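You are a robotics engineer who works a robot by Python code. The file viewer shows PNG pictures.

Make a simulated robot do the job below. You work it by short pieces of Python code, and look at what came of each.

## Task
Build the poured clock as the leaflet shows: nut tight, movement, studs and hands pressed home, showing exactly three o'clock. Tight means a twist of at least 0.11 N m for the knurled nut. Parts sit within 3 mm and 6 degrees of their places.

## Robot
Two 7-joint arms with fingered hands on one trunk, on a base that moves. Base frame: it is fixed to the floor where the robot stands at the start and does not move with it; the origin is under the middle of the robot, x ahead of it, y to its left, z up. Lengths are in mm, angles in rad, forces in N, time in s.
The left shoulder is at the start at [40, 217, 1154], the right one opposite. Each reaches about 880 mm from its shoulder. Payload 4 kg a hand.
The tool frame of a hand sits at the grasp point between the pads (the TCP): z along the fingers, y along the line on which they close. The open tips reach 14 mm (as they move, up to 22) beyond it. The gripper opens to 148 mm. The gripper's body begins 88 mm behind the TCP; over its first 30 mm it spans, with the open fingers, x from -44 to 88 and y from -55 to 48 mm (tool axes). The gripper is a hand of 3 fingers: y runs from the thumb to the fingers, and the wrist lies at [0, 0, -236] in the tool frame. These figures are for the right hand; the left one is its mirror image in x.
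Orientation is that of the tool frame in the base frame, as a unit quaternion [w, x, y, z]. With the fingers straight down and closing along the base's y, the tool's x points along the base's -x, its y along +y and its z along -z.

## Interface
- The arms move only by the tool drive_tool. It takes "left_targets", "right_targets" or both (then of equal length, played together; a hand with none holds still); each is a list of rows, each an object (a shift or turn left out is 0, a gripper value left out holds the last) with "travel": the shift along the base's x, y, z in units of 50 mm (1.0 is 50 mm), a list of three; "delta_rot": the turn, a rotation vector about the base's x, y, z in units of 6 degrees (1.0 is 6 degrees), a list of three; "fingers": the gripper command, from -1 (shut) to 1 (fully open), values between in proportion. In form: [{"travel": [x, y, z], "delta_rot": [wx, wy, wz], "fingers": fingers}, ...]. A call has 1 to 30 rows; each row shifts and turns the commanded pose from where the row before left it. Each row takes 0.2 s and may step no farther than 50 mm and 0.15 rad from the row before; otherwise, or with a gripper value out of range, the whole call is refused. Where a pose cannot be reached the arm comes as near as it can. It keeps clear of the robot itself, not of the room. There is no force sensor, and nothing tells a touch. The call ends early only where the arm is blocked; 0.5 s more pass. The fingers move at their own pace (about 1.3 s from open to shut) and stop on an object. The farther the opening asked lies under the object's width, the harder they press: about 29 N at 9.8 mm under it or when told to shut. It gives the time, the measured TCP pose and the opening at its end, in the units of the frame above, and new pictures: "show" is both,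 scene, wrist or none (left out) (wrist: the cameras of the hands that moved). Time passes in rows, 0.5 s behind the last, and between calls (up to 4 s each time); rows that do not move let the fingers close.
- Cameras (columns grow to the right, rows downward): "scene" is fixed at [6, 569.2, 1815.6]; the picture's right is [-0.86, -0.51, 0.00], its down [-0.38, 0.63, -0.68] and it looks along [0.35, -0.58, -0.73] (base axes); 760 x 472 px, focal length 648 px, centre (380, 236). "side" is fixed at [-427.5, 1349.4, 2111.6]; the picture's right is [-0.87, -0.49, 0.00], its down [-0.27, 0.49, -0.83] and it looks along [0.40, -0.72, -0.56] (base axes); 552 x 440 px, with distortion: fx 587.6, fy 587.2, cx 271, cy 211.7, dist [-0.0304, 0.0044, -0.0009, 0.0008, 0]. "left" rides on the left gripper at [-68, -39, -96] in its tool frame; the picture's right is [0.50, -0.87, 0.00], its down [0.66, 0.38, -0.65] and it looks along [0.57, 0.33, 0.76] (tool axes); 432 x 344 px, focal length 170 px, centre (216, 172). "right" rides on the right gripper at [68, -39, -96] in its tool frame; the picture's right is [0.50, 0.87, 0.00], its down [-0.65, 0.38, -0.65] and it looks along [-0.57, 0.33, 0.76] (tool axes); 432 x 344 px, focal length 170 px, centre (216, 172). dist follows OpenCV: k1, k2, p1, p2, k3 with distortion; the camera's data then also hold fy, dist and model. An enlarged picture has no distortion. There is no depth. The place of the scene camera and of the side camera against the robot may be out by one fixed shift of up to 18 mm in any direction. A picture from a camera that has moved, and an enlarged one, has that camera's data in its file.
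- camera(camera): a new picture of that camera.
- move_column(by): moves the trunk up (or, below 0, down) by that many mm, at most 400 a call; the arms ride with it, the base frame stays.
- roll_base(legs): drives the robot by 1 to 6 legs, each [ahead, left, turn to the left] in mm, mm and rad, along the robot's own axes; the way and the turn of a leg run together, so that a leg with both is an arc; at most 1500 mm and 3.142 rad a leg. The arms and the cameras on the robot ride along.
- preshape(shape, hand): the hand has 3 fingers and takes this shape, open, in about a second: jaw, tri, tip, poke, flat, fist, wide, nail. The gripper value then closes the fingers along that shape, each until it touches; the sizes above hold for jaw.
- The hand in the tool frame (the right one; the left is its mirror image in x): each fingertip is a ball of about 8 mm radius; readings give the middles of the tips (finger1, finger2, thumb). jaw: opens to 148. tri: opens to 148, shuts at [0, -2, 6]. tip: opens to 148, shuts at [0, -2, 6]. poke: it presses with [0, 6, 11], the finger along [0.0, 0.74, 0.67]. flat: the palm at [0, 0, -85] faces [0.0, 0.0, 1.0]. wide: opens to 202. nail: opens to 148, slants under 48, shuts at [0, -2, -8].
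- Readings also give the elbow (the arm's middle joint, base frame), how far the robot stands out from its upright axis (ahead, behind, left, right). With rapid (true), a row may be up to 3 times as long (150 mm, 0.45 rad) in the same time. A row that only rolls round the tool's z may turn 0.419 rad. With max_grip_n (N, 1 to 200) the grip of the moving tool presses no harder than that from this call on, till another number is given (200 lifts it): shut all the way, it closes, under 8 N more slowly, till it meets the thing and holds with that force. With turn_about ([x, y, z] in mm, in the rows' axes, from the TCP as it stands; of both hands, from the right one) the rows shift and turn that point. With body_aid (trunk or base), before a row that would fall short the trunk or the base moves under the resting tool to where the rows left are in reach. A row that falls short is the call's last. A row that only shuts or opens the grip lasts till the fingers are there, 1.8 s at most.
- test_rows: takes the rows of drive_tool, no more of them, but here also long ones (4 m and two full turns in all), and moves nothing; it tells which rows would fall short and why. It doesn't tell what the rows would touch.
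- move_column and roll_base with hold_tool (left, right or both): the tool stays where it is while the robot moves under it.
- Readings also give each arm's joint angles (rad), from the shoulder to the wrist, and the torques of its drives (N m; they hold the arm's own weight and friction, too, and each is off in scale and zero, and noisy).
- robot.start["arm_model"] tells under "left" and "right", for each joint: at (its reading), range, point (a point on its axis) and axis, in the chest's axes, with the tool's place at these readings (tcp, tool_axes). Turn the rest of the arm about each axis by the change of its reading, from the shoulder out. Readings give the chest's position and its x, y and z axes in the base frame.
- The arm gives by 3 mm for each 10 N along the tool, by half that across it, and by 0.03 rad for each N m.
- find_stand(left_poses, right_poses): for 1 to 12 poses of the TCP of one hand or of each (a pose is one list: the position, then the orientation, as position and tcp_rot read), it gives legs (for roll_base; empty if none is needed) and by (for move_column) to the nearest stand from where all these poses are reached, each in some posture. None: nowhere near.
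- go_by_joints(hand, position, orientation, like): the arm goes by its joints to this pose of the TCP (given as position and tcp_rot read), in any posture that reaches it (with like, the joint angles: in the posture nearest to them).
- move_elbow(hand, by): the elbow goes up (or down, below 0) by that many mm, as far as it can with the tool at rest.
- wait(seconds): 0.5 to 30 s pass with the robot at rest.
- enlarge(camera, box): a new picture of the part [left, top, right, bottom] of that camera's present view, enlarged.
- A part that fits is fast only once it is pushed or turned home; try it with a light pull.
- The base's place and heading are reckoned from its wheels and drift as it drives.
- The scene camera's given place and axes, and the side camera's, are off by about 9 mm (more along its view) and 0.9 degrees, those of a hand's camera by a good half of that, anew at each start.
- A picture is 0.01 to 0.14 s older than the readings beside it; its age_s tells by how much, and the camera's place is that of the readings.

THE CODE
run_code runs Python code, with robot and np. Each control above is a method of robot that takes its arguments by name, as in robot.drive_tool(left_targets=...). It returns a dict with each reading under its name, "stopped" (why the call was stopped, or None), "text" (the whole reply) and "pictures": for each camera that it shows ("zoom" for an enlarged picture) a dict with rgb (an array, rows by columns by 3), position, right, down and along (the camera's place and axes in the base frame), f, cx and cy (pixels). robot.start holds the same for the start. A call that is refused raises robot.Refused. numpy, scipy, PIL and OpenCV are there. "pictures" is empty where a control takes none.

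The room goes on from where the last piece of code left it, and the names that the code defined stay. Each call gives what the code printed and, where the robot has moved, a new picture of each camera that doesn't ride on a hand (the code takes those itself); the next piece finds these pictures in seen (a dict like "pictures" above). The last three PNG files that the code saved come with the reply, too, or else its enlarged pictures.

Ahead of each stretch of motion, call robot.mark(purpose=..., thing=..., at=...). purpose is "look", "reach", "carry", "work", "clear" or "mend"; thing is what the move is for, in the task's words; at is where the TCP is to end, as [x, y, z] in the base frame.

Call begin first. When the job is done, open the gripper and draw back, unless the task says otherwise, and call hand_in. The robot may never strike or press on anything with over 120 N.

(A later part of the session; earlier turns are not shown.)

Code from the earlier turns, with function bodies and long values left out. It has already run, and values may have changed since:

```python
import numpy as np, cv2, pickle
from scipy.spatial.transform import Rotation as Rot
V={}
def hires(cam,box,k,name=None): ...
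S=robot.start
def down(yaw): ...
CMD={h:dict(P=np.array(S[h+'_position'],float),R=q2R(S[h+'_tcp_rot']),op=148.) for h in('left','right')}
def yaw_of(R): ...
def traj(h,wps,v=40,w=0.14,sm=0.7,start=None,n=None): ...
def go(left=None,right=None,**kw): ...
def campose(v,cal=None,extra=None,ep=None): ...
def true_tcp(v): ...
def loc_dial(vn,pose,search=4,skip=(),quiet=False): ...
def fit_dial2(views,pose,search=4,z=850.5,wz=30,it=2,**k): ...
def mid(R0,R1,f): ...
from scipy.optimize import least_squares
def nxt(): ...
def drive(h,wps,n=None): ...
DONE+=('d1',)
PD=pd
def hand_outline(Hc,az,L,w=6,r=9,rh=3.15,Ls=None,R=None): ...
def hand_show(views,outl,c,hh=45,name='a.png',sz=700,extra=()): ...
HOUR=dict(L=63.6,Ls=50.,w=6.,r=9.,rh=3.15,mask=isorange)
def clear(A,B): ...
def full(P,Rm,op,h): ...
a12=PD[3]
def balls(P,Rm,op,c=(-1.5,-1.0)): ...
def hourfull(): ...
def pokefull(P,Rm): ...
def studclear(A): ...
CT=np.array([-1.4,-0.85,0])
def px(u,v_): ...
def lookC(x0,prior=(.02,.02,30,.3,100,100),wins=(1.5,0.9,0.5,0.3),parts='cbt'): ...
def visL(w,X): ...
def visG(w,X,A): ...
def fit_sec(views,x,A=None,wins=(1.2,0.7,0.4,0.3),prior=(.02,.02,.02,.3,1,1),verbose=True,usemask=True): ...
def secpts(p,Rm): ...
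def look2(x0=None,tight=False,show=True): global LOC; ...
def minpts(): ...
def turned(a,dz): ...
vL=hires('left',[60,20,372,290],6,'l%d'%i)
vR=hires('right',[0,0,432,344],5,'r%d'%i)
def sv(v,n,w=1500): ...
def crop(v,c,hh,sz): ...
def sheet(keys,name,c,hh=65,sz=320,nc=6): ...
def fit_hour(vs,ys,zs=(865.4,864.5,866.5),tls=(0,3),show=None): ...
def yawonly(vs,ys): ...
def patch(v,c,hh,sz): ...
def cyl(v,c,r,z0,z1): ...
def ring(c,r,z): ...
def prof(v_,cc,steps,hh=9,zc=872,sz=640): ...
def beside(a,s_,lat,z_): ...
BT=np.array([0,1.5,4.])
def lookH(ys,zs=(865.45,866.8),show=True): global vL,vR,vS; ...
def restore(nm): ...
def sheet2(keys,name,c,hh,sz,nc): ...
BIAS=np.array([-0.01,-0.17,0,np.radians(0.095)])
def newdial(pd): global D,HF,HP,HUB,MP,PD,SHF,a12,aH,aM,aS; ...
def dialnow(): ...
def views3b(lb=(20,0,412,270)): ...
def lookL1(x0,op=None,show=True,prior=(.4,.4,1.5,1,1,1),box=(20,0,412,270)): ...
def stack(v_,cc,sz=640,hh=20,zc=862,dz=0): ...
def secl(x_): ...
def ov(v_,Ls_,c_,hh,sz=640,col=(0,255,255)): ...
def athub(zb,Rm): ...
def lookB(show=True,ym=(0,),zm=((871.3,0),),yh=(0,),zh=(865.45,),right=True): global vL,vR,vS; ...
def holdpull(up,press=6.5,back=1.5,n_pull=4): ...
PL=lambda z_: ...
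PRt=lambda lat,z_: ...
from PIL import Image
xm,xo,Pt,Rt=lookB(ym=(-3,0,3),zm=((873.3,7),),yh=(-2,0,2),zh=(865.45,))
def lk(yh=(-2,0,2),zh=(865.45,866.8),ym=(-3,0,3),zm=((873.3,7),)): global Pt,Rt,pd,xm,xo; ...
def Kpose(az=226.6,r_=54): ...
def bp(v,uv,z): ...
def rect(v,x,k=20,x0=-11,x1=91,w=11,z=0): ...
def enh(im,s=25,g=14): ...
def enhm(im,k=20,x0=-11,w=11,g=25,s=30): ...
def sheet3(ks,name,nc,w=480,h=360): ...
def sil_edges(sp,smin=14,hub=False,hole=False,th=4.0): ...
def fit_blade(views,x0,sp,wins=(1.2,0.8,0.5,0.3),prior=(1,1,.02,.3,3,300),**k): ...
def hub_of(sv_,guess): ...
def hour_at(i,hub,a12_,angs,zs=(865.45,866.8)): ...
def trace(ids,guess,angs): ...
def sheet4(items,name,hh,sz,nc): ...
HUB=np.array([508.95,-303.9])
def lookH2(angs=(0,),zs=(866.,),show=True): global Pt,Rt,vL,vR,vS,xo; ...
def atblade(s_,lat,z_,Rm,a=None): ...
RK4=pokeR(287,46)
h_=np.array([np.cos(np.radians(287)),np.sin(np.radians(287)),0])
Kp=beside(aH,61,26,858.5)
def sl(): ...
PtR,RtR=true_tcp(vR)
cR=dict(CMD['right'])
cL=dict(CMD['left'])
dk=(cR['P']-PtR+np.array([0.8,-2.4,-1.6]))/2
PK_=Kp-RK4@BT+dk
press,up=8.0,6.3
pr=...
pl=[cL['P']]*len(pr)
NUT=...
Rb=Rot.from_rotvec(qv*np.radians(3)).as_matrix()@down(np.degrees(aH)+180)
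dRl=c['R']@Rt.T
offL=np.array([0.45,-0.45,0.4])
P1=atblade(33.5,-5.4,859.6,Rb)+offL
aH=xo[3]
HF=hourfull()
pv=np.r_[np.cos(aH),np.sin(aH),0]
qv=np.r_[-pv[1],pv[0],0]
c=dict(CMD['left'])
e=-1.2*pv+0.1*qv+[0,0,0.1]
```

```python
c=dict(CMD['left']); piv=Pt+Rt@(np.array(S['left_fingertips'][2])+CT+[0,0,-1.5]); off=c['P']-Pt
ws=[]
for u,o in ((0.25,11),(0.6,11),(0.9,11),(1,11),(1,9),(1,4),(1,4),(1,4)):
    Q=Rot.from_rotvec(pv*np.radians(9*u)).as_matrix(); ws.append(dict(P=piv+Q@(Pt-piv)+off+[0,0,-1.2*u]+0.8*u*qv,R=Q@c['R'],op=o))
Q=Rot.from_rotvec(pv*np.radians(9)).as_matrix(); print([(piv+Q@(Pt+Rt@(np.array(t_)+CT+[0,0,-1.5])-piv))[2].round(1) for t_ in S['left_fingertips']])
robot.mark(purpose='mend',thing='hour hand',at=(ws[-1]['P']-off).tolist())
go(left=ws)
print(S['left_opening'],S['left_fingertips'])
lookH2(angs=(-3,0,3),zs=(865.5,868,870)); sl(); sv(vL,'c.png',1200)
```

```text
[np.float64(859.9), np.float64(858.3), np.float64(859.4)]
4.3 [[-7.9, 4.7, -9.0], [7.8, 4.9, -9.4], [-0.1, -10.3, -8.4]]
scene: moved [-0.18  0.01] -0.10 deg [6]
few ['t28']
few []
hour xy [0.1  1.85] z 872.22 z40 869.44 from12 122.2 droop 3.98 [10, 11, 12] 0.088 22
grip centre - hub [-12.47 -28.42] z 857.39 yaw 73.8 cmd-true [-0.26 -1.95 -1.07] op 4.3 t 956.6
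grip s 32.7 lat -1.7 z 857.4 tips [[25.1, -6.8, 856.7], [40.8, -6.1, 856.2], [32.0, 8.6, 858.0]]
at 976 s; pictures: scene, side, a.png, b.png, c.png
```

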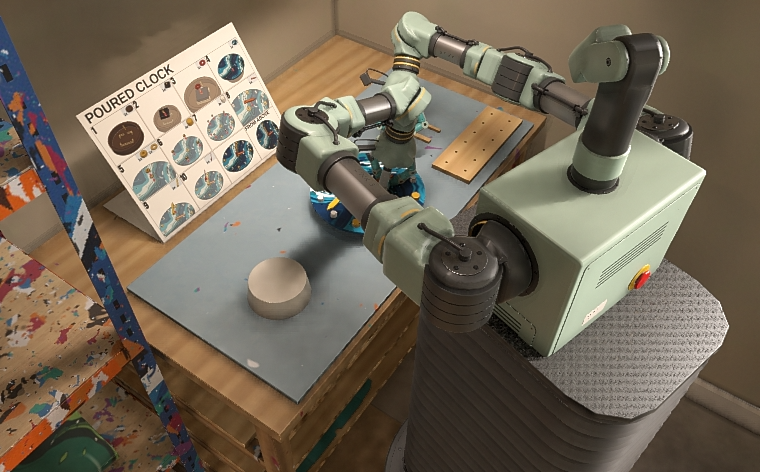

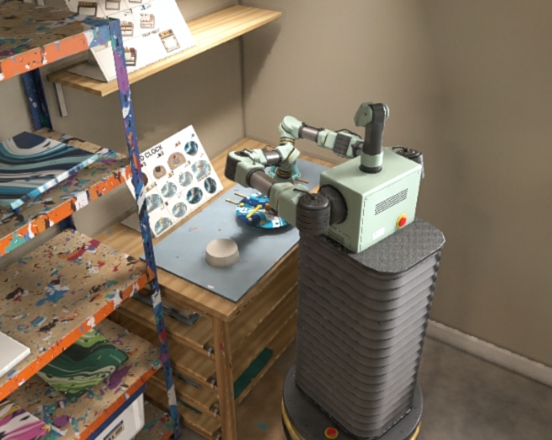

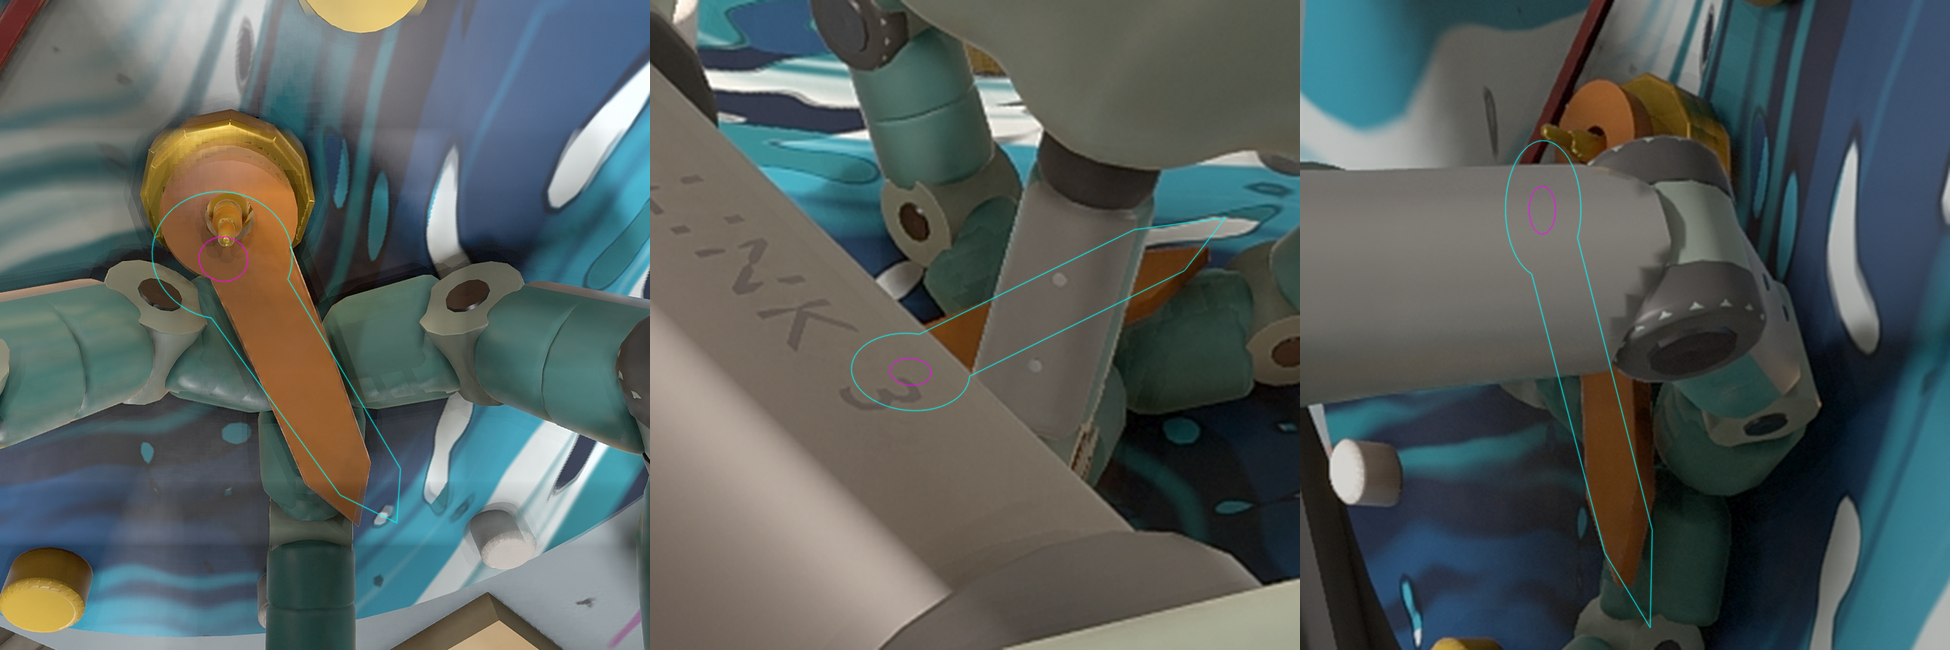

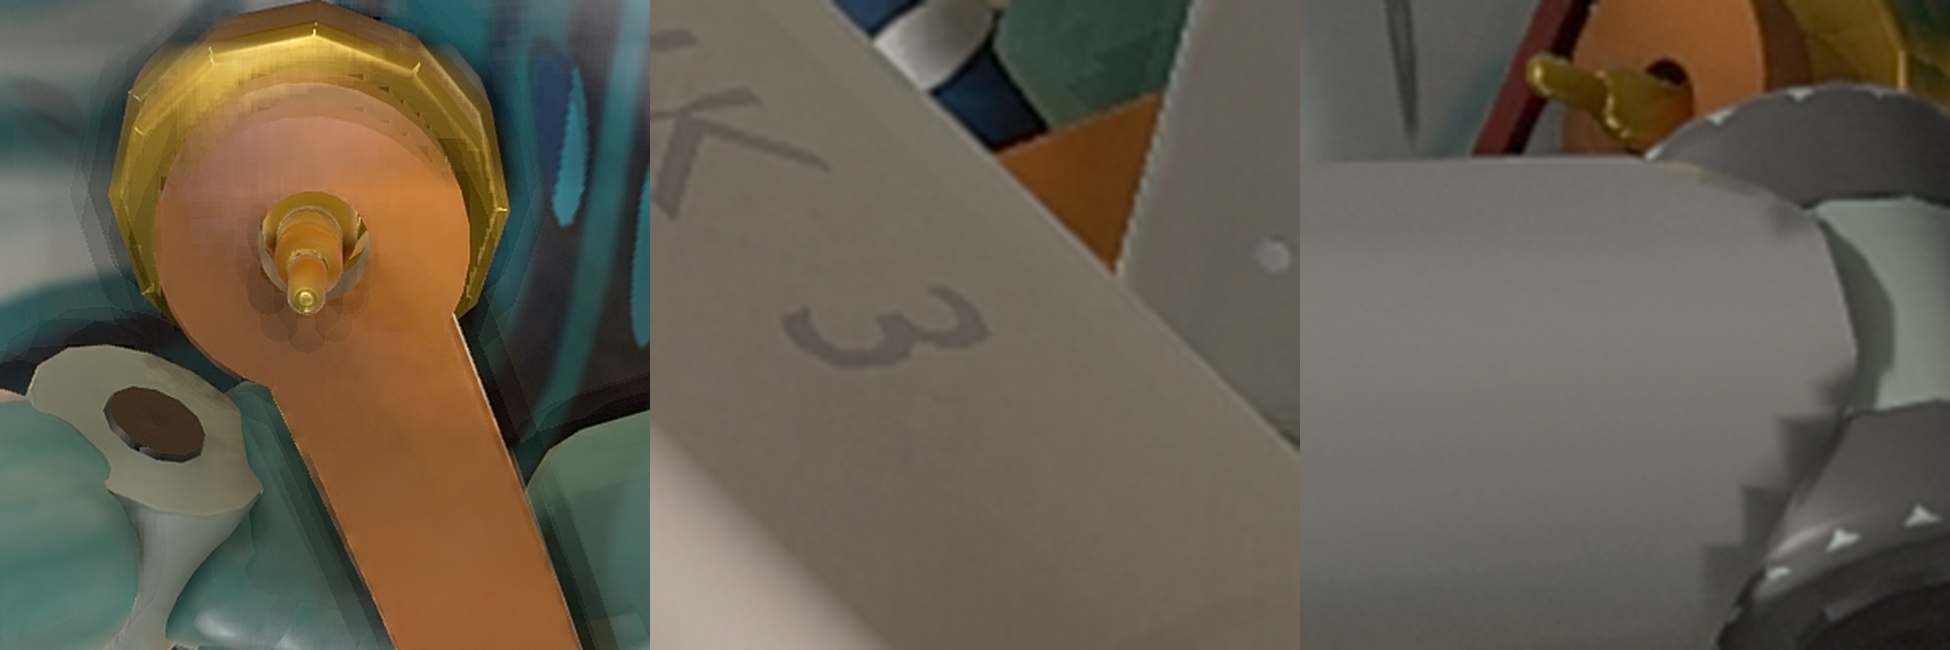

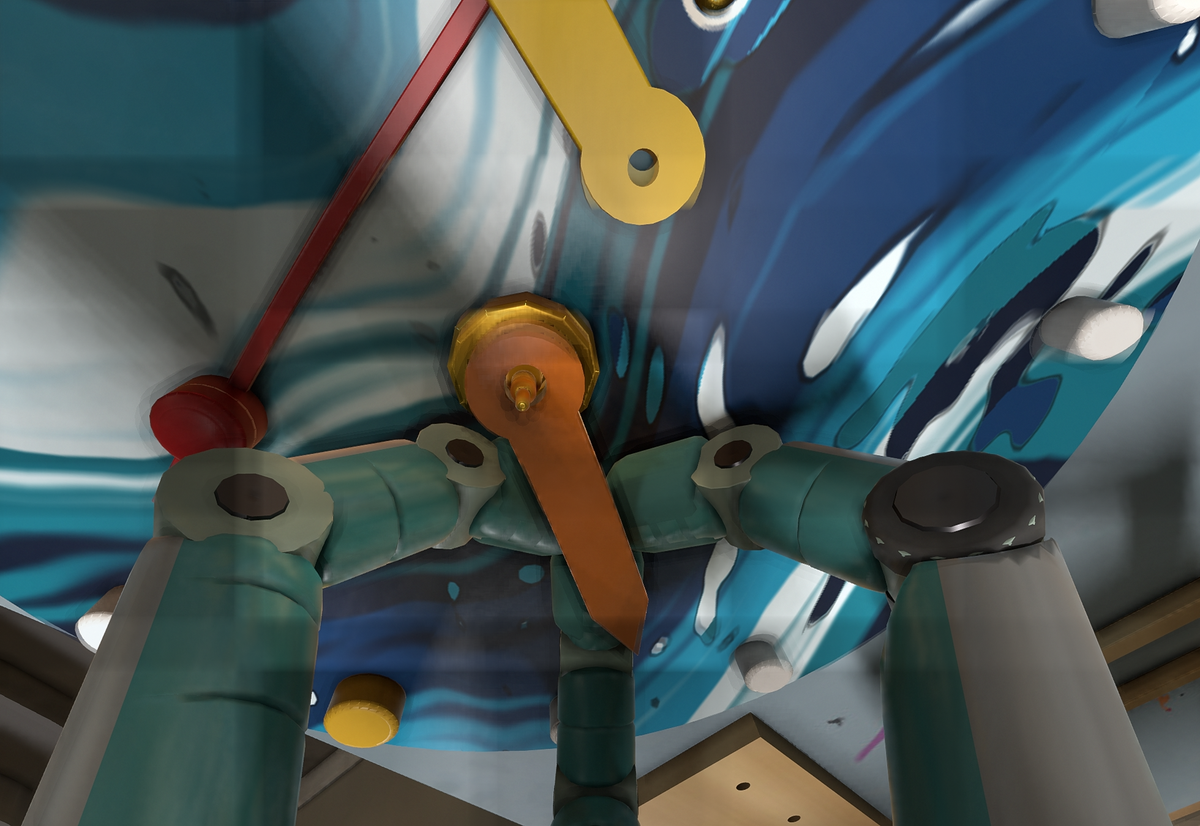

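```python
c=dict(CMD['left'])
robot.mark(purpose='mend',thing='hour hand',at=(Pt+[0,0,3.5]).tolist())
drive('left',[dict(P=c['P']+[0,0,2.2],R=c['R'],op=4),dict(P=c['P']+[0,0,3.6],R=c['R'],op=4)])
p1=robot.camera(camera='left'); print(S['t'],p1['text'][:60])
p3=robot.enlarge(camera='scene',box=[290,130,450,250]); Image.fromarray(p3['pictures']['zoom']['rgb']).save('a.png'); print(p3['text'][:60])
Image.fromarray(p1['pictures']['left']['rgb']).resize((1296,1032),Image.BICUBIC).save('b.png')
```

```text
977.0 taken
3.93 times; it has an f, cx and cy of its own
at 977 s; pictures: scene, side, a.png, b.png
```

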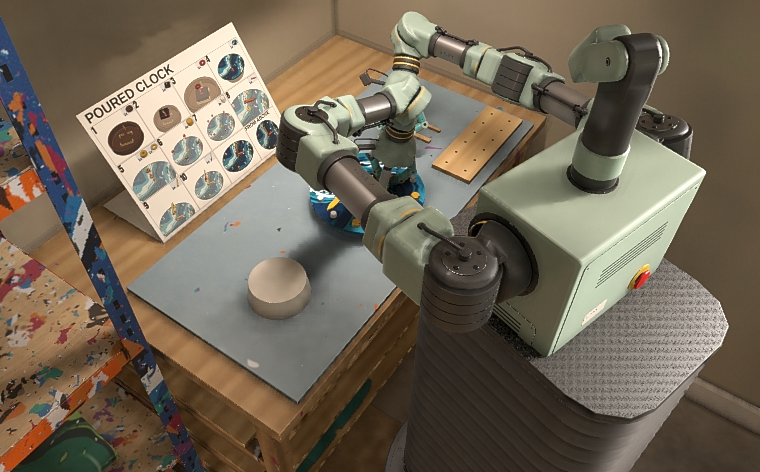

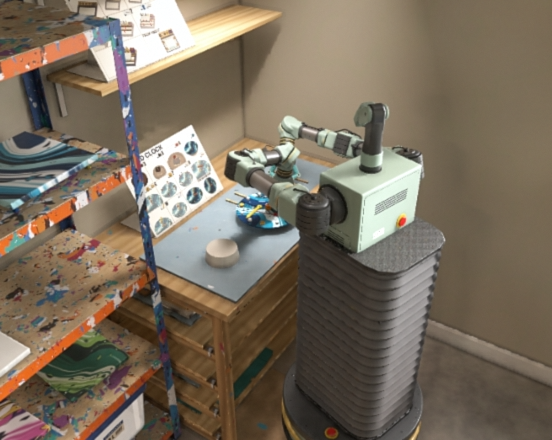

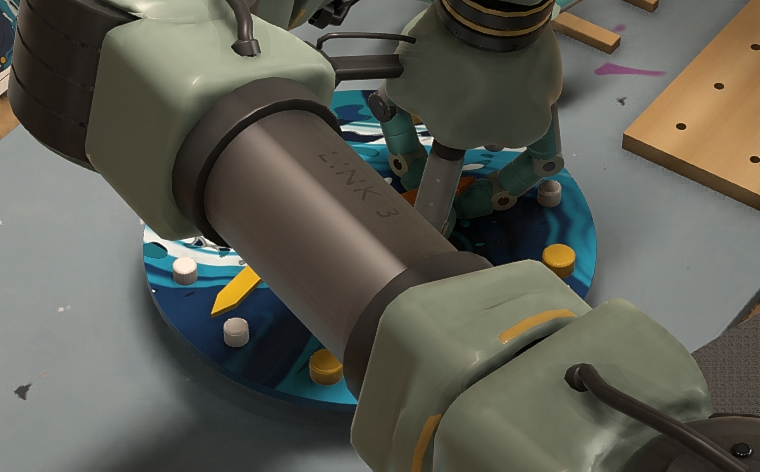

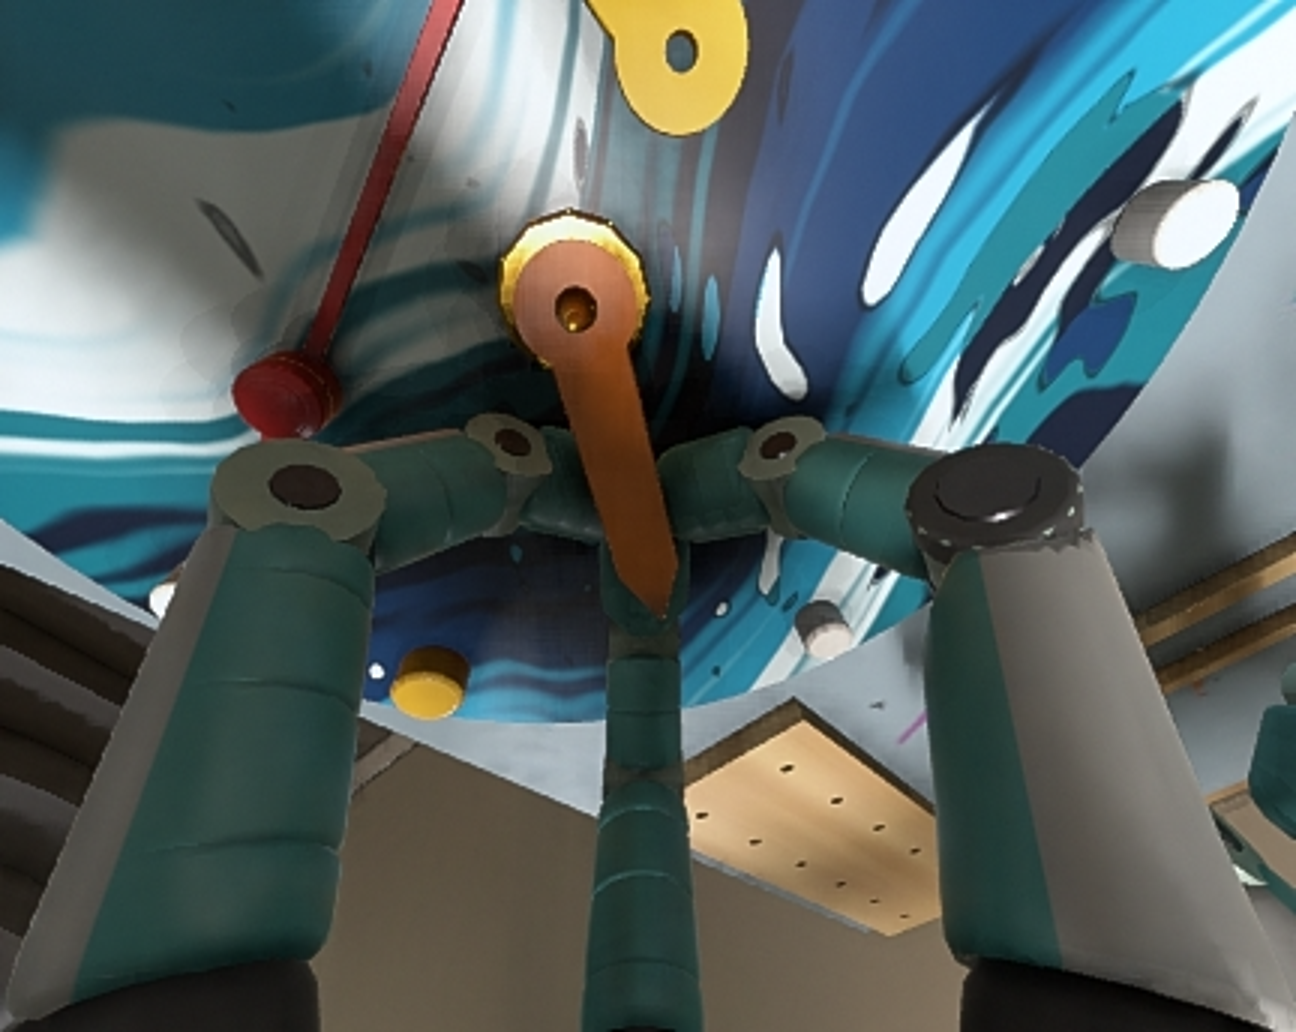

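```python
i=nxt(); vL=hires('left',[20,0,412,270],5,'l%d'%i); vS=hires('scene',[300,130,440,245],6,'sc%d'%i); vR=hires('right',[40,0,392,260],4,'r%d'%i); I0=i
# coarse: studs in the scene picture
def bp(v,uv,z):
    C,R=campose(v); d=R@np.array([(uv[0]-v['cx'])/v['f'],(uv[1]-v['cy'])/v['f'],1]); return C+d*(z-C[2])/d[2]
z=p3['pictures']['zoom']; vz=dict(vS,f=z['f'],cx=z['cx'],cy=z['cy'],rgb=z['rgb'])
pts=np.array([bp(vz,uv,861)[:2] for uv in ((184,265),(236,327),(326,362),(558,255),(549,188))]); ks_=np.array([1,2,3,6,7])
f=lambda x:(x[:2]+105*np.c_[np.cos(x[2]+ks_*np.pi/6),np.sin(x[2]+ks_*np.pi/6)]-pts).ravel()
s=least_squares(f,[PD[0],PD[1],a12]); print(s.x[:2],np.degrees(s.x[2]),np.abs(s.fun).max())
pd=PD.copy(); pd[:2]=s.x[:2]; pd[3]=s.x[2]
for _ in range(3): pd,res,n=fit_dial2([vS],pd,z=850.47,skip=DONE)
print(pd[:2]-BIAS[:2],np.degrees(pd[3]-BIAS[3]),n)
```

```text
[ 520.39 -290.61] 18.90448362488542 0.44312777053096397
[ 521.08 -292.28] 18.78711692811597 [10]
at 978 s; pictures: 12273_zoom.png, 12274_zoom.png, 12275_zoom.png
```

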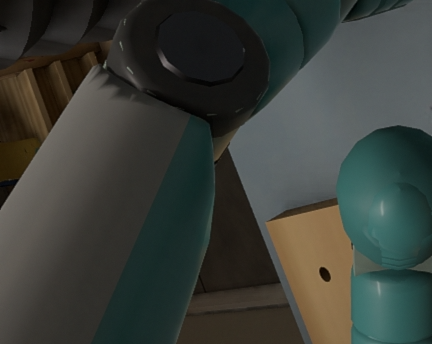

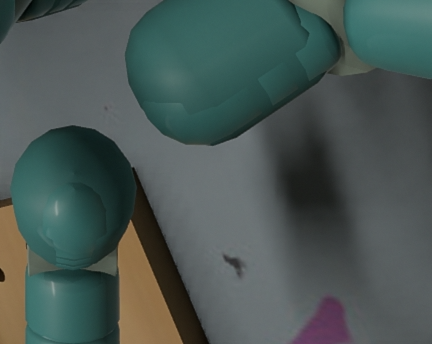

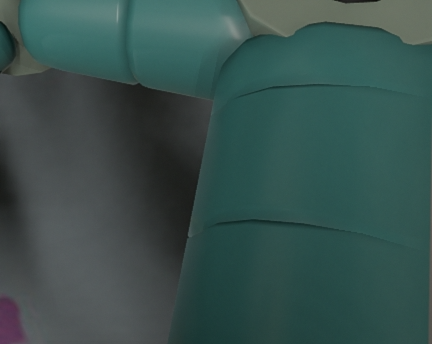

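```python
newdial(pd); loc_dial('l%d'%I0,PD,skip=DONE); loc_dial('r%d'%I0,PD,skip=DONE); Pt,Rt=true_tcp(vL)
vs=[vL,vS,vR]; best=None
for a_ in (-114,-111,-108,-117):
  for z_ in (872,874.5,877):
    x,n,m,g=fit_blade(vs,np.r_[HUB,z_,np.radians(a_),0,0],HOUR,wins=(2.5,1.5,0.8,0.5,0.3),prior=(.3,.3,.02,.3,1,1),hole=True,hub=True)
    if best is None or g>best[3]: best=(x,n,m,g)
x=xo=best[0]; print(x[:3]-np.r_[HUB,0],np.degrees(x[3:]),best[1:],'from12',np.degrees(a12-x[3])); sl(); print(CMD['left']['P']-Pt)
ol=hand_outline(x[:3],0,HOUR['L'],w=6,r=9,rh=HOUR['rh'],Ls=50,R=Rot.from_euler('ZYX',x[3:6]).as_matrix())
hand_show(vs,ol,np.r_[HUB+[-6,-18],872],50,'a.png',650); hand_show(vs,[],np.r_[HUB,872],20,'b.png',650)
```

```text
dial [ 521.08 -292.28] 18.79 hub [ 521.49 -292.59]
l410 n 16 med 0.10 max 1.12 e [ 0.3  -1.17  0.94 -0.13 -1.11 -2.72]
r410 n 21 med 0.06 max 1.79 e [-0.73  2.32  1.02 -1.27  1.12 -1.03]
[ -0.15  -0.37 869.76] [-124.31   -6.3    -8.05] ([97, 2, 29], np.float64(0.08399452007597082), 107) from12 143.09346010195932
grip s 45.6 lat 1.7 z 859.6 tips [[38.7, -6.2, 857.0], [54.5, -0.0, 857.0], [42.4, 11.5, 860.2]]
[-0.94 -0.79  0.32]
at 978 s; pictures: a.png, b.png
```

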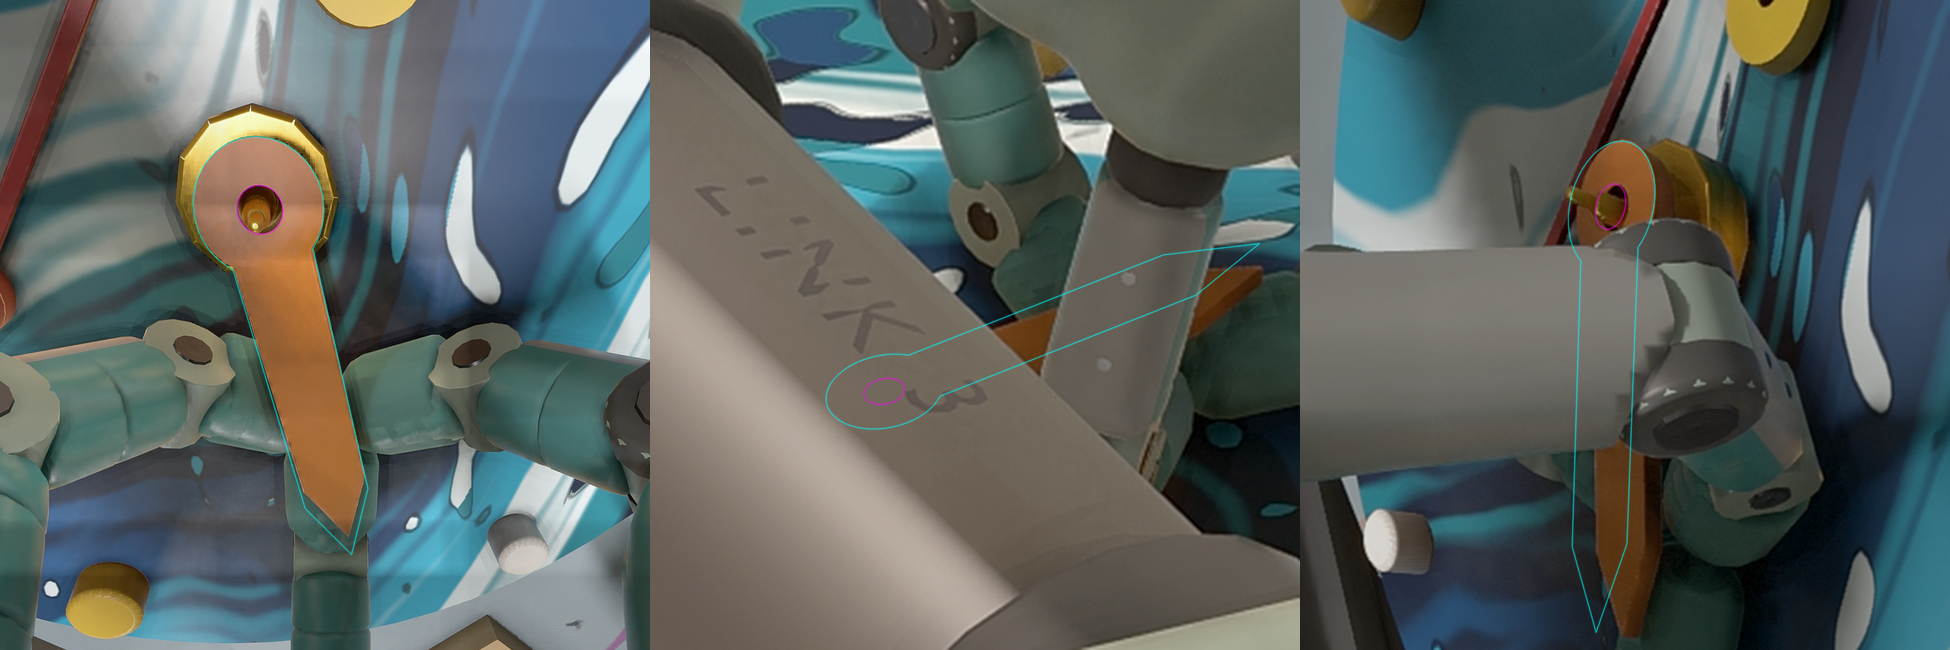

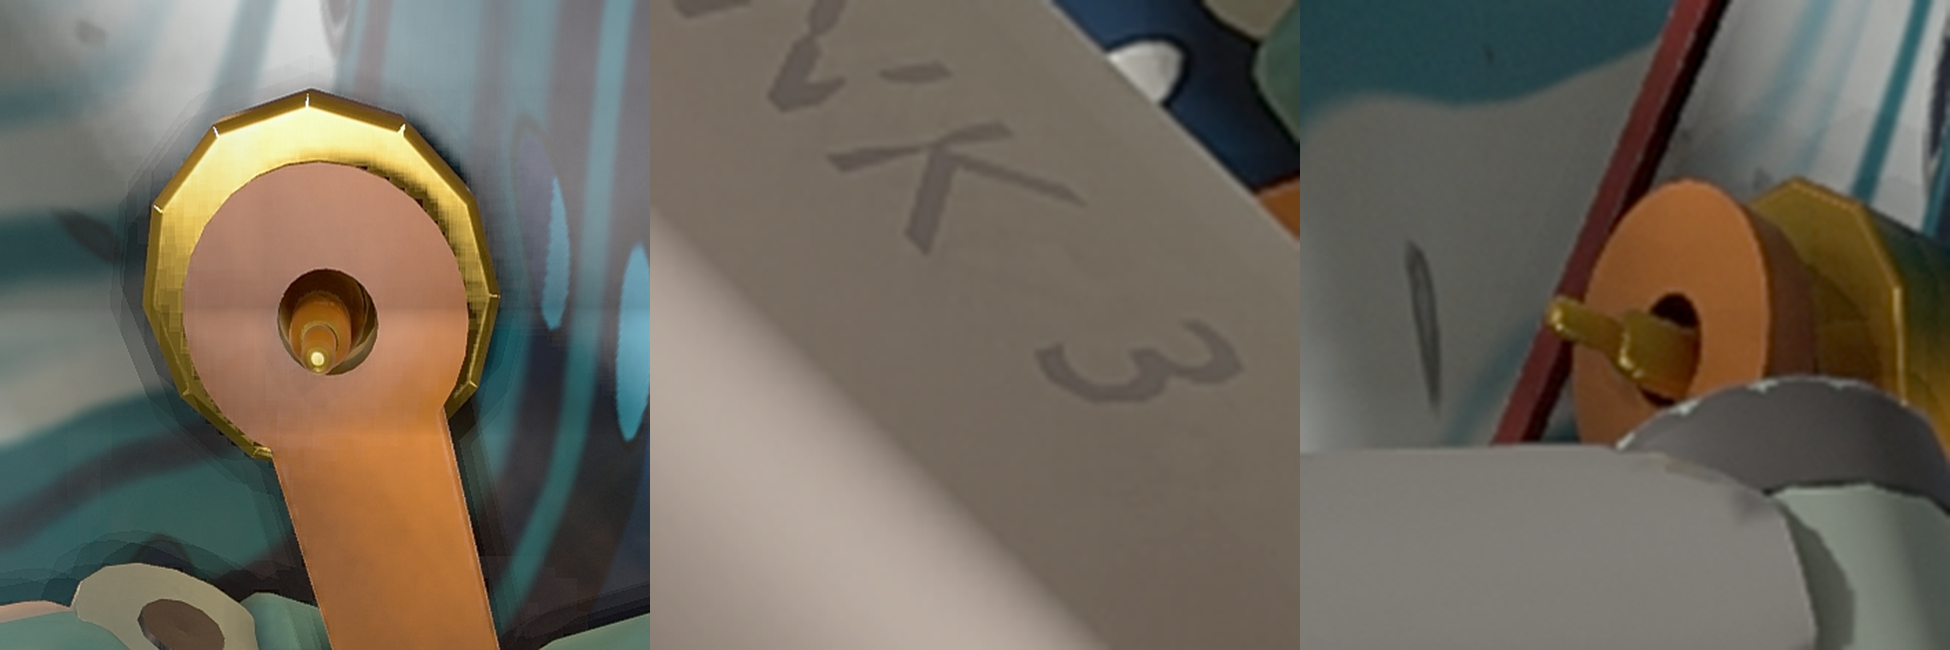

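```python
aH=np.radians(-124.0); HF=hourfull(); pv=np.r_[np.cos(aH),np.sin(aH),0]; qv=np.r_[-pv[1],pv[0],0]
c=dict(CMD['left']); dRl=c['R']@Rt.T; off=c['P']-Pt; loc=CT+[0,0,-10.7]; g0=Pt+Rt@loc
Rp=Rot.from_rotvec(-qv*np.radians(4.5)).as_matrix()@down(np.degrees(aH)+210); g1=beside(aH,56,0.3,860.8)
ws=[]
for u,o in ((0.08,4),(0.22,7.5),(0.38,11),(0.54,14.5),(0.7,18),(0.85,21.5),(0.95,25),(1,25)):
    Rm=mid(Rt,Rp,u); g=g0+(g1-g0)*u; ws.append(dict(P=g-Rm@loc+off,R=dRl@Rm,op=o))
    A=full(g-Rm@loc+Rm@CT,Rm,o,'left'); print(o,'stud %.1f'%studclear(A),balls(g-Rm@loc,Rm,o)[0][:,2].round(1),'right %.1f'%clear(A,pokefull(*true_tcp(vR))))
robot.mark(purpose='mend',thing='hour hand',at=(ws[-1]['P']-off).tolist())
go(left=ws)
p1=robot.camera(camera='left'); print(S['t'],S['left_opening'])
Image.fromarray(p1['pictures']['left']['rgb']).resize((1296,1032),Image.BICUBIC).save('b.png')
Image.fromarray(robot.enlarge(camera='right',box=[60,0,300,190])['pictures']['zoom']['rgb']).resize((1080,860),Image.BICUBIC).save('c.png')
```

```text
4 stud 9.4 [858.6 859.4 861.1] right 40.8
7.5 stud 8.0 [858.9 859.5 861.2] right 39.8
11 stud 6.6 [859.4 859.6 861.2] right 38.8
14.5 stud 5.4 [860.  859.7 861.1] right 37.9
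18 stud 5.0 [860.8 859.8 860.8] right 37.1
21.5 stud 5.2 [861.5 859.9 860.5] right 36.5
25 stud 5.5 [862.1 859.9 860.1] right 36.2
25 stud 6.0 [862.4 860.  860. ] right 36.1
979.7 24.8
at 980 s; pictures: scene, side, b.png, c.png
```

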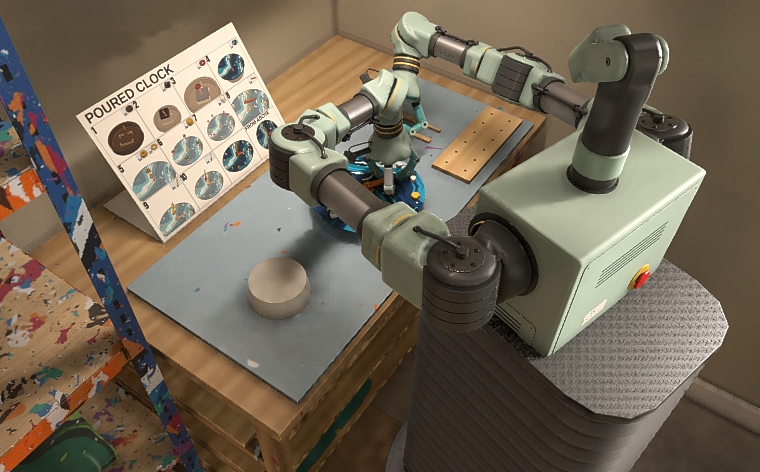

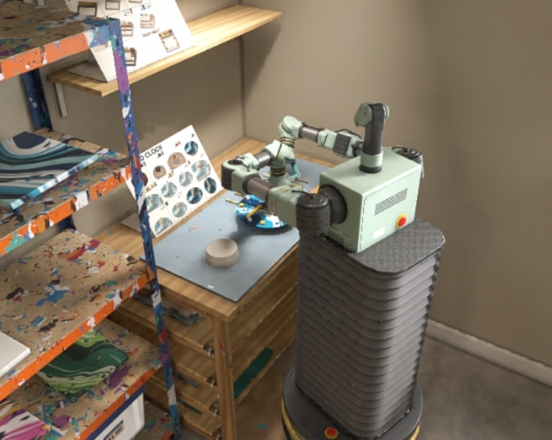

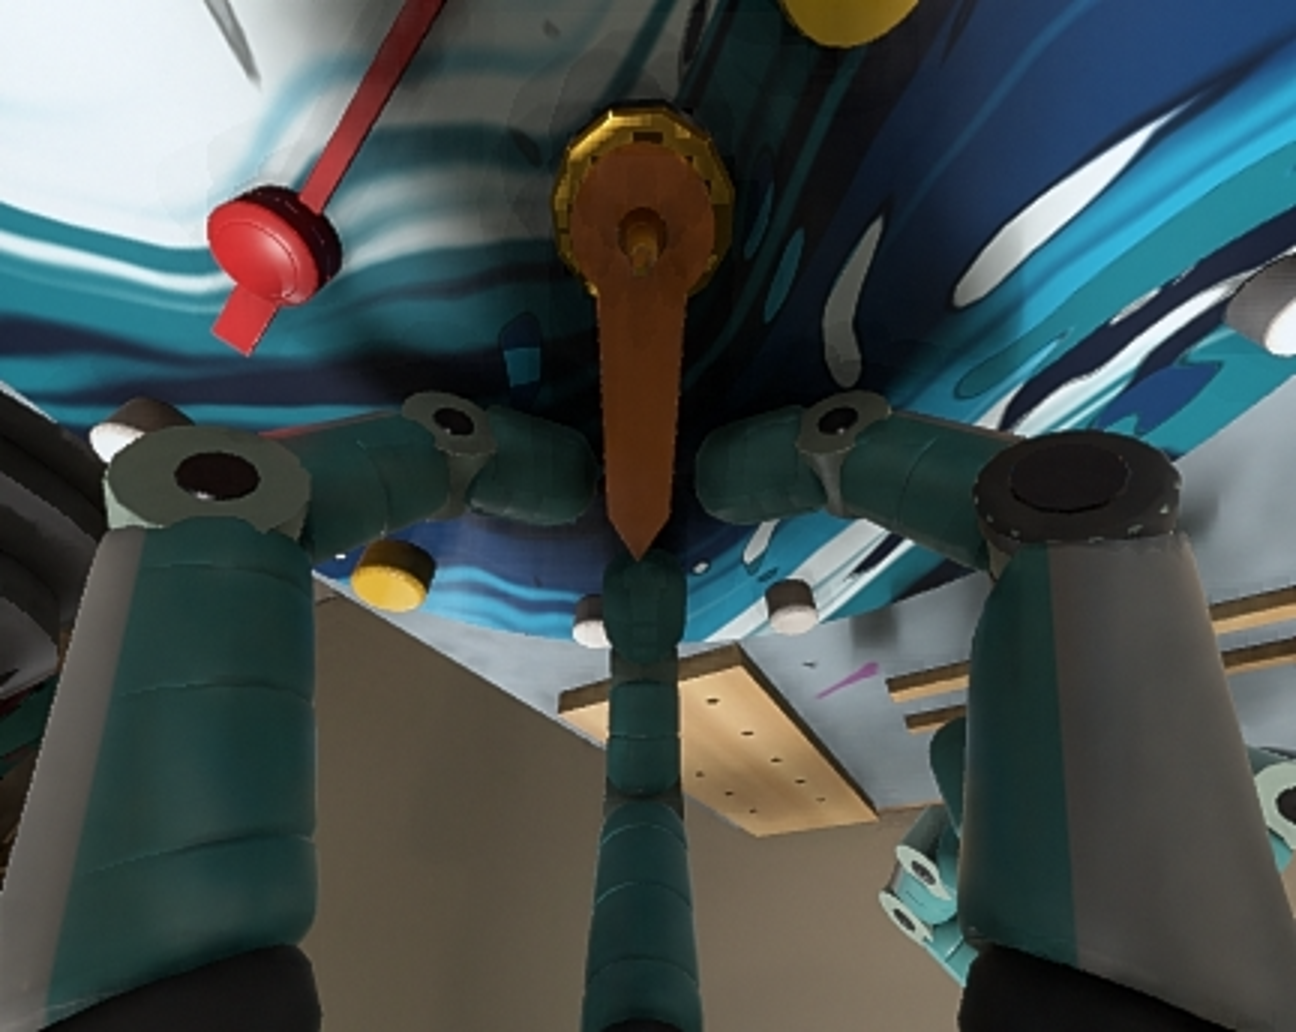

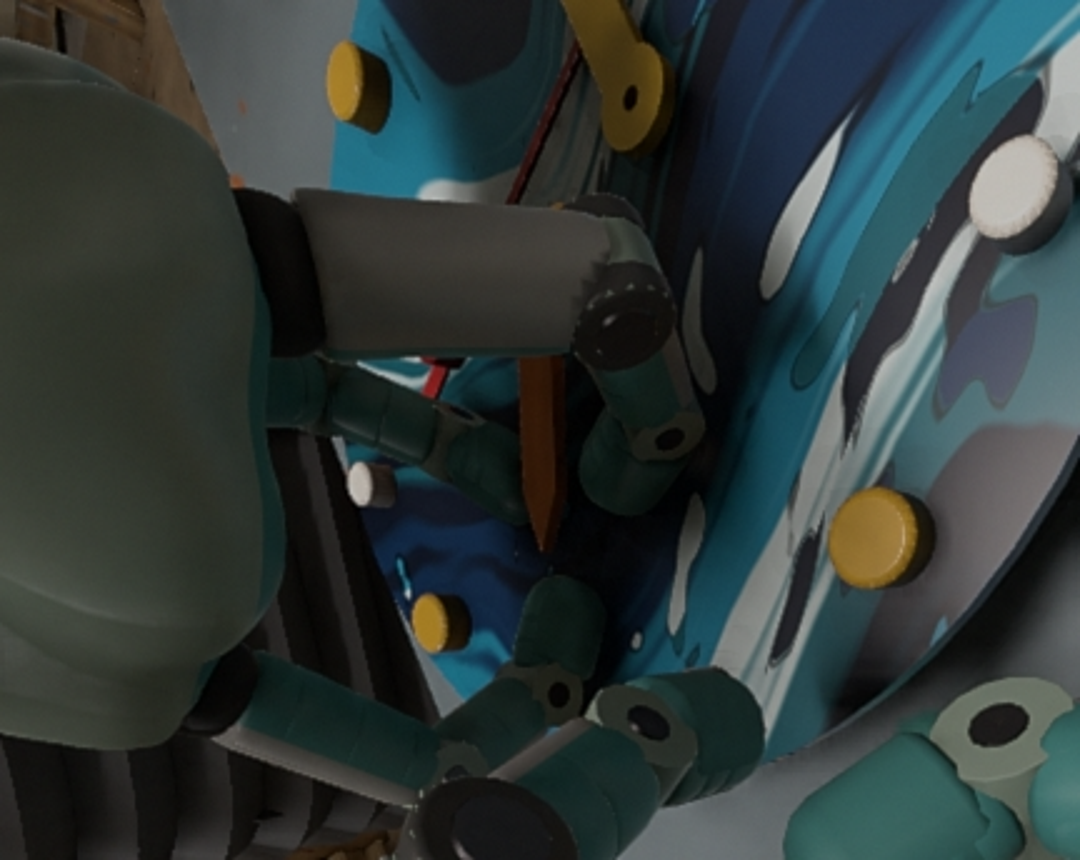

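```python
def lookH2(angs=(0,),zs=(866.,),show=True,droops=(0,),hub=True):
    global vL,vR,vS,Pt,Rt,xo
    t_a=S['t']; robot.camera(camera='left')
    s_=hires('scene',[305,130,445,245],6,'sv%d'%nxt()); pd=PD.copy(); pd[:4]+=BIAS*[1,1,0,1]
    for _ in range(2): pd,res,n=fit_dial2([s_],pd,z=850.47,skip=DONE)
    print('scene: moved',pd[:2]-BIAS[:2]-PD[:2],'%.2f deg'%np.degrees(pd[3]-BIAS[3]-PD[3]),n)
    if n[0]>=6 and (np.linalg.norm(pd[:2]-BIAS[:2]-PD[:2])>0.5 or abs(pd[3]-BIAS[3]-PD[3])>0.006): newdial(pd)
    i=nxt(); vL=hires('left',[20,0,412,270],5,'l%d'%i); loc_dial('l%d'%i,PD,skip=DONE); vS=V['sc%d'%i]=s_; vR=hires('right',[40,0,392,240],4,'r%d'%i); loc_dial('r%d'%i,PD,skip=DONE)
    vs=[vL,vS,vR]; Pt,Rt=true_tcp(vL); best=None
    for a_ in angs:
        for z_ in zs:
          for d_ in droops:
            x,n,m,g=fit_blade(vs,np.r_[HUB,z_,aH+np.radians(a_),np.radians(d_),0],HOUR,hole=True,hub=hub)
            if best is None or g>best[3]: best=(x,n,m,g)
    x=xo=best[0]; print('hour xy',(x[:2]-HUB).round(2),'z %.2f z40 %.2f from12 %.1f droop %.2f'%(x[2],x[2]-40*x[4],np.degrees(a12-x[3]),np.degrees(x[4])),best[1],'%.3f'%best[2],best[3])
    g_=Pt+Rt@(CT+[0,0,-10.7]); print('grip centre - hub',g_[:2]-HUB,'z %.2f'%g_[2],'yaw %.1f'%yaw_of(Rt),'cmd-true',CMD['left']['P']-Pt,'op',S['left_opening'],'t',S['t'])
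    if show:
        ol=hand_outline(x[:3],0,HOUR['L'],w=6,r=9,rh=HOUR['rh'],Ls=50,R=Rot.from_euler('ZYX',x[3:6]).as_matrix())
        hand_show(vs,ol,np.r_[HUB+18*np.array([np.cos(x[3]),np.sin(x[3])]),866],50,'a.png',650); hand_show(vs,[],np.r_[HUB,866],20,'b.png',650)
lookH2(angs=(-2,0,2),zs=(865.5,867,868.5),droops=(0,3)); sl()
```

```text
scene: moved [-0.06 -0.03] 0.05 deg [13]
l412 n 11 med 0.10 max 1.57 e [-0.13 -1.08 -1.39  0.11 -1.11 -3.37]
r412 n 20 med 0.08 max 1.79 e [-0.64  2.3   0.89 -1.03  1.27 -0.75]
hour xy [-0.25  0.1 ] z 867.51 z40 867.19 from12 144.0 droop 0.45 [109, 59, 36] 0.065 173
grip centre - hub [-31.55 -47.09] z 861.00 yaw 85.7 cmd-true [-0.47 -0.28  0.12] op 24.8 t 979.7
grip s 56.6 lat 1.6 z 861.0 tips [[47.0, -15.3, 858.9], [77.3, 2.6, 861.8], [46.2, 18.5, 859.5]]
at 980 s; pictures: a.png, b.png
```

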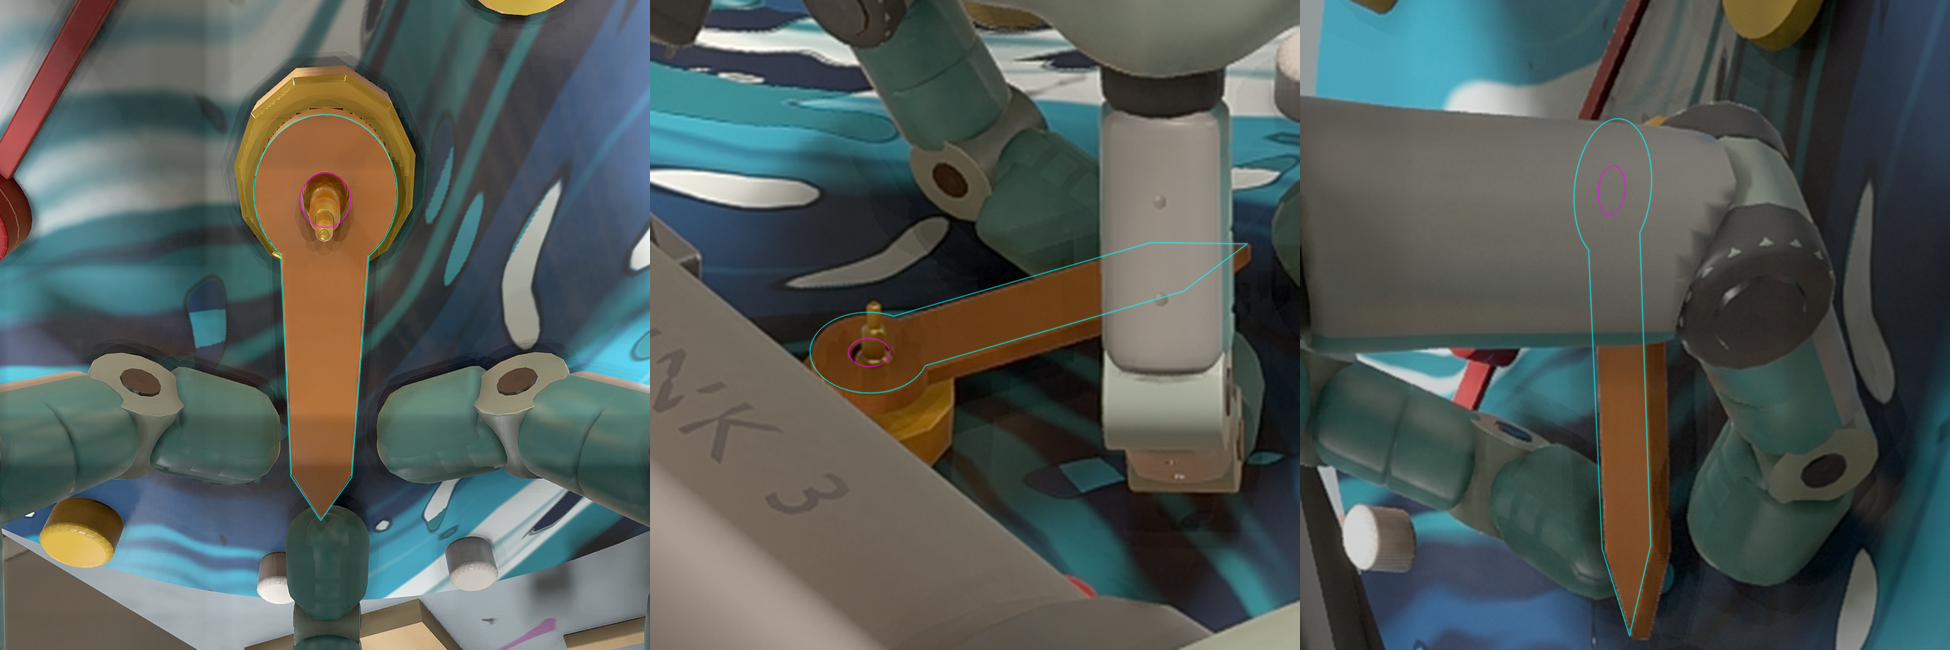

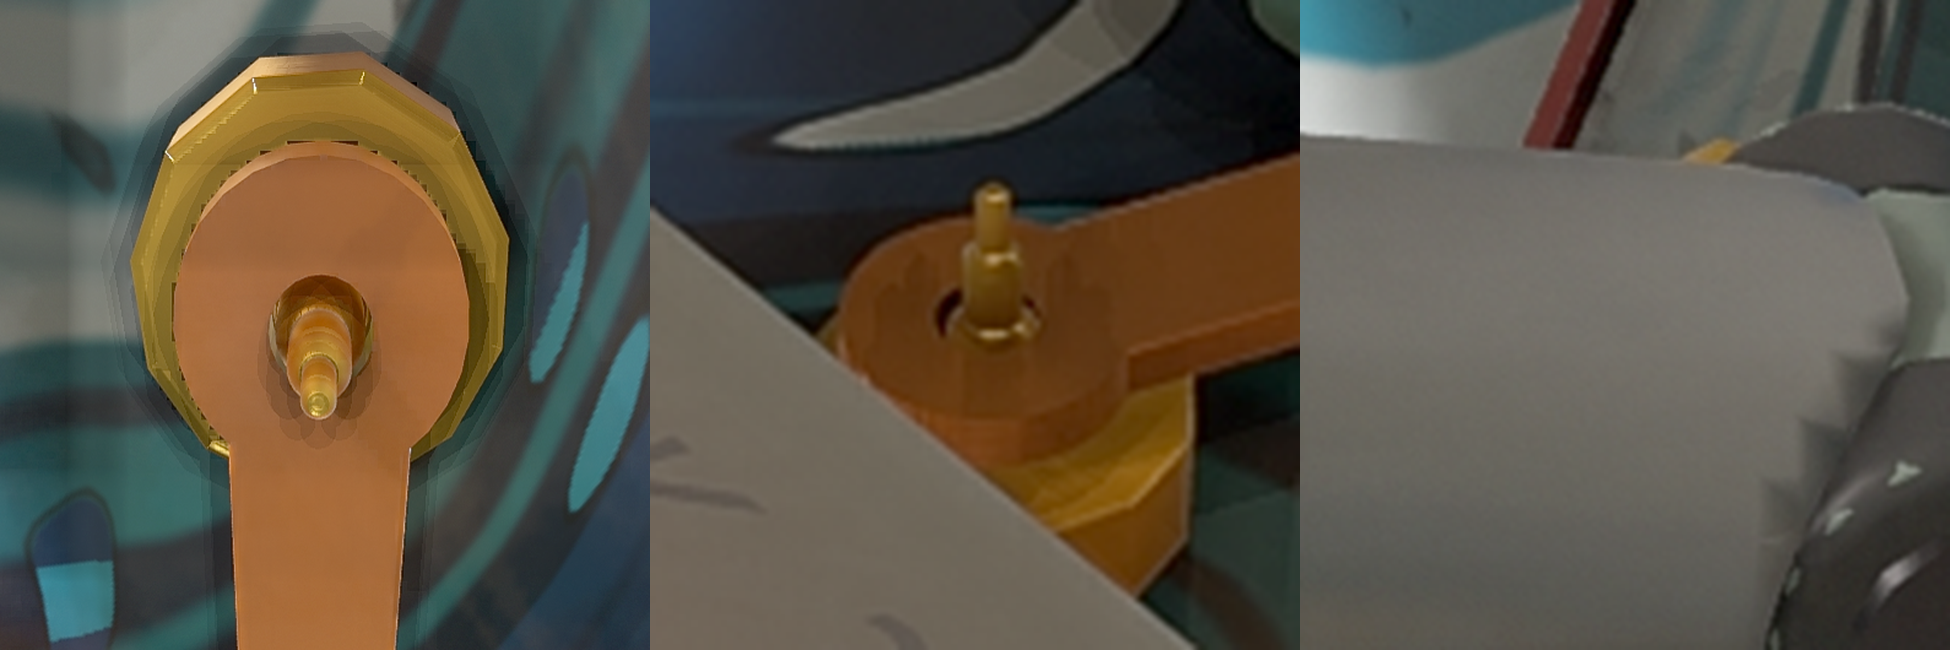

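```python
aH=xo[3]; HF=hourfull(); HF=(HF[0]+[0,0,2],HF[1]); pv=np.r_[np.cos(aH),np.sin(aH),0]; qv=np.r_[-pv[1],pv[0],0]
HUB=HUB+np.array([-0.1,0.0]); SHF=HUB.copy()
cL=dict(CMD['left']); dRl=cL['R']@Rt.T; offL=np.array([-0.2,-1.2,0.3]); RHb=down(np.degrees(aH)+150); g0=Pt+Rt@loc
SHA=(np.array([np.r_[HUB,z_] for z_ in np.arange(866,877.5,1)]),np.full(12,2.)); RH_=pokefull(*true_tcp(vR))
wl=[dict(P=cL['P']+[0,0,12]+1.2*-qv,R=cL['R'],op=25,v=8),dict(P=cL['P']+[0,0,27],R=cL['R'],op=25,v=14),dict(P=athub(890,RHb)+offL+5*pv,R=dRl@mid(RHb,Rt,0.1),op=24,v=16),dict(P=athub(884,RHb)+offL,R=dRl@RHb,op=24,v=8),dict(P=athub(867.0,RHb)+offL,R=dRl@RHb,op=24,v=7)]
tl=traj('left',wl,sm=0.6); ms=[]
for l in tl:
    Rl_=dRl.T@l['R']; A_=full(l['P']-offL+Rl_@CT,Rl_,l['op'],'left'); ms.append((clear(A_,HF),clear(A_,SHA),clear(A_,RH_),studclear(A_)))
print(len(tl),np.min(ms,0).round(1),[round(clear(full(athub(867,down(y_))+down(y_)@CT,down(y_),16,'left'),RH_),1) for y_ in (26,40,55,70,80)])
if np.min(ms)>0.3:
    robot.mark(purpose='mend',thing='hour hand',at=athub(867,RHb).tolist())
    go(left=tl); lookH2(angs=(-1.5,0,1.5),zs=(867.4,))
```

```text
15 [ 3.3  3.8 37.7  7.5] [np.float64(59.3), np.float64(68.4), np.float64(69.6), np.float64(69.6), np.float64(69.6)]
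scene: moved [-0.07 -0.02] 0.06 deg [10]
l414 n 18 med 0.05 max 0.44 e [-0.91  0.27 -0.05 -1.3   2.18 -2.06]
r414 n 22 med 0.09 max 1.56 e [-0.66  2.27  0.99 -0.76  0.92 -1.21]
hour xy [ 0.02 -0.08] z 866.99 z40 867.05 from12 144.1 droop -0.09 [100, 54, 39] 0.093 141
grip centre - hub [0.11 0.84] z 867.98 yaw 24.9 cmd-true [-0.26 -1.98 -0.69] op 24.8 t 983.1
at 983 s; pictures: scene, side, a.png, b.png
```

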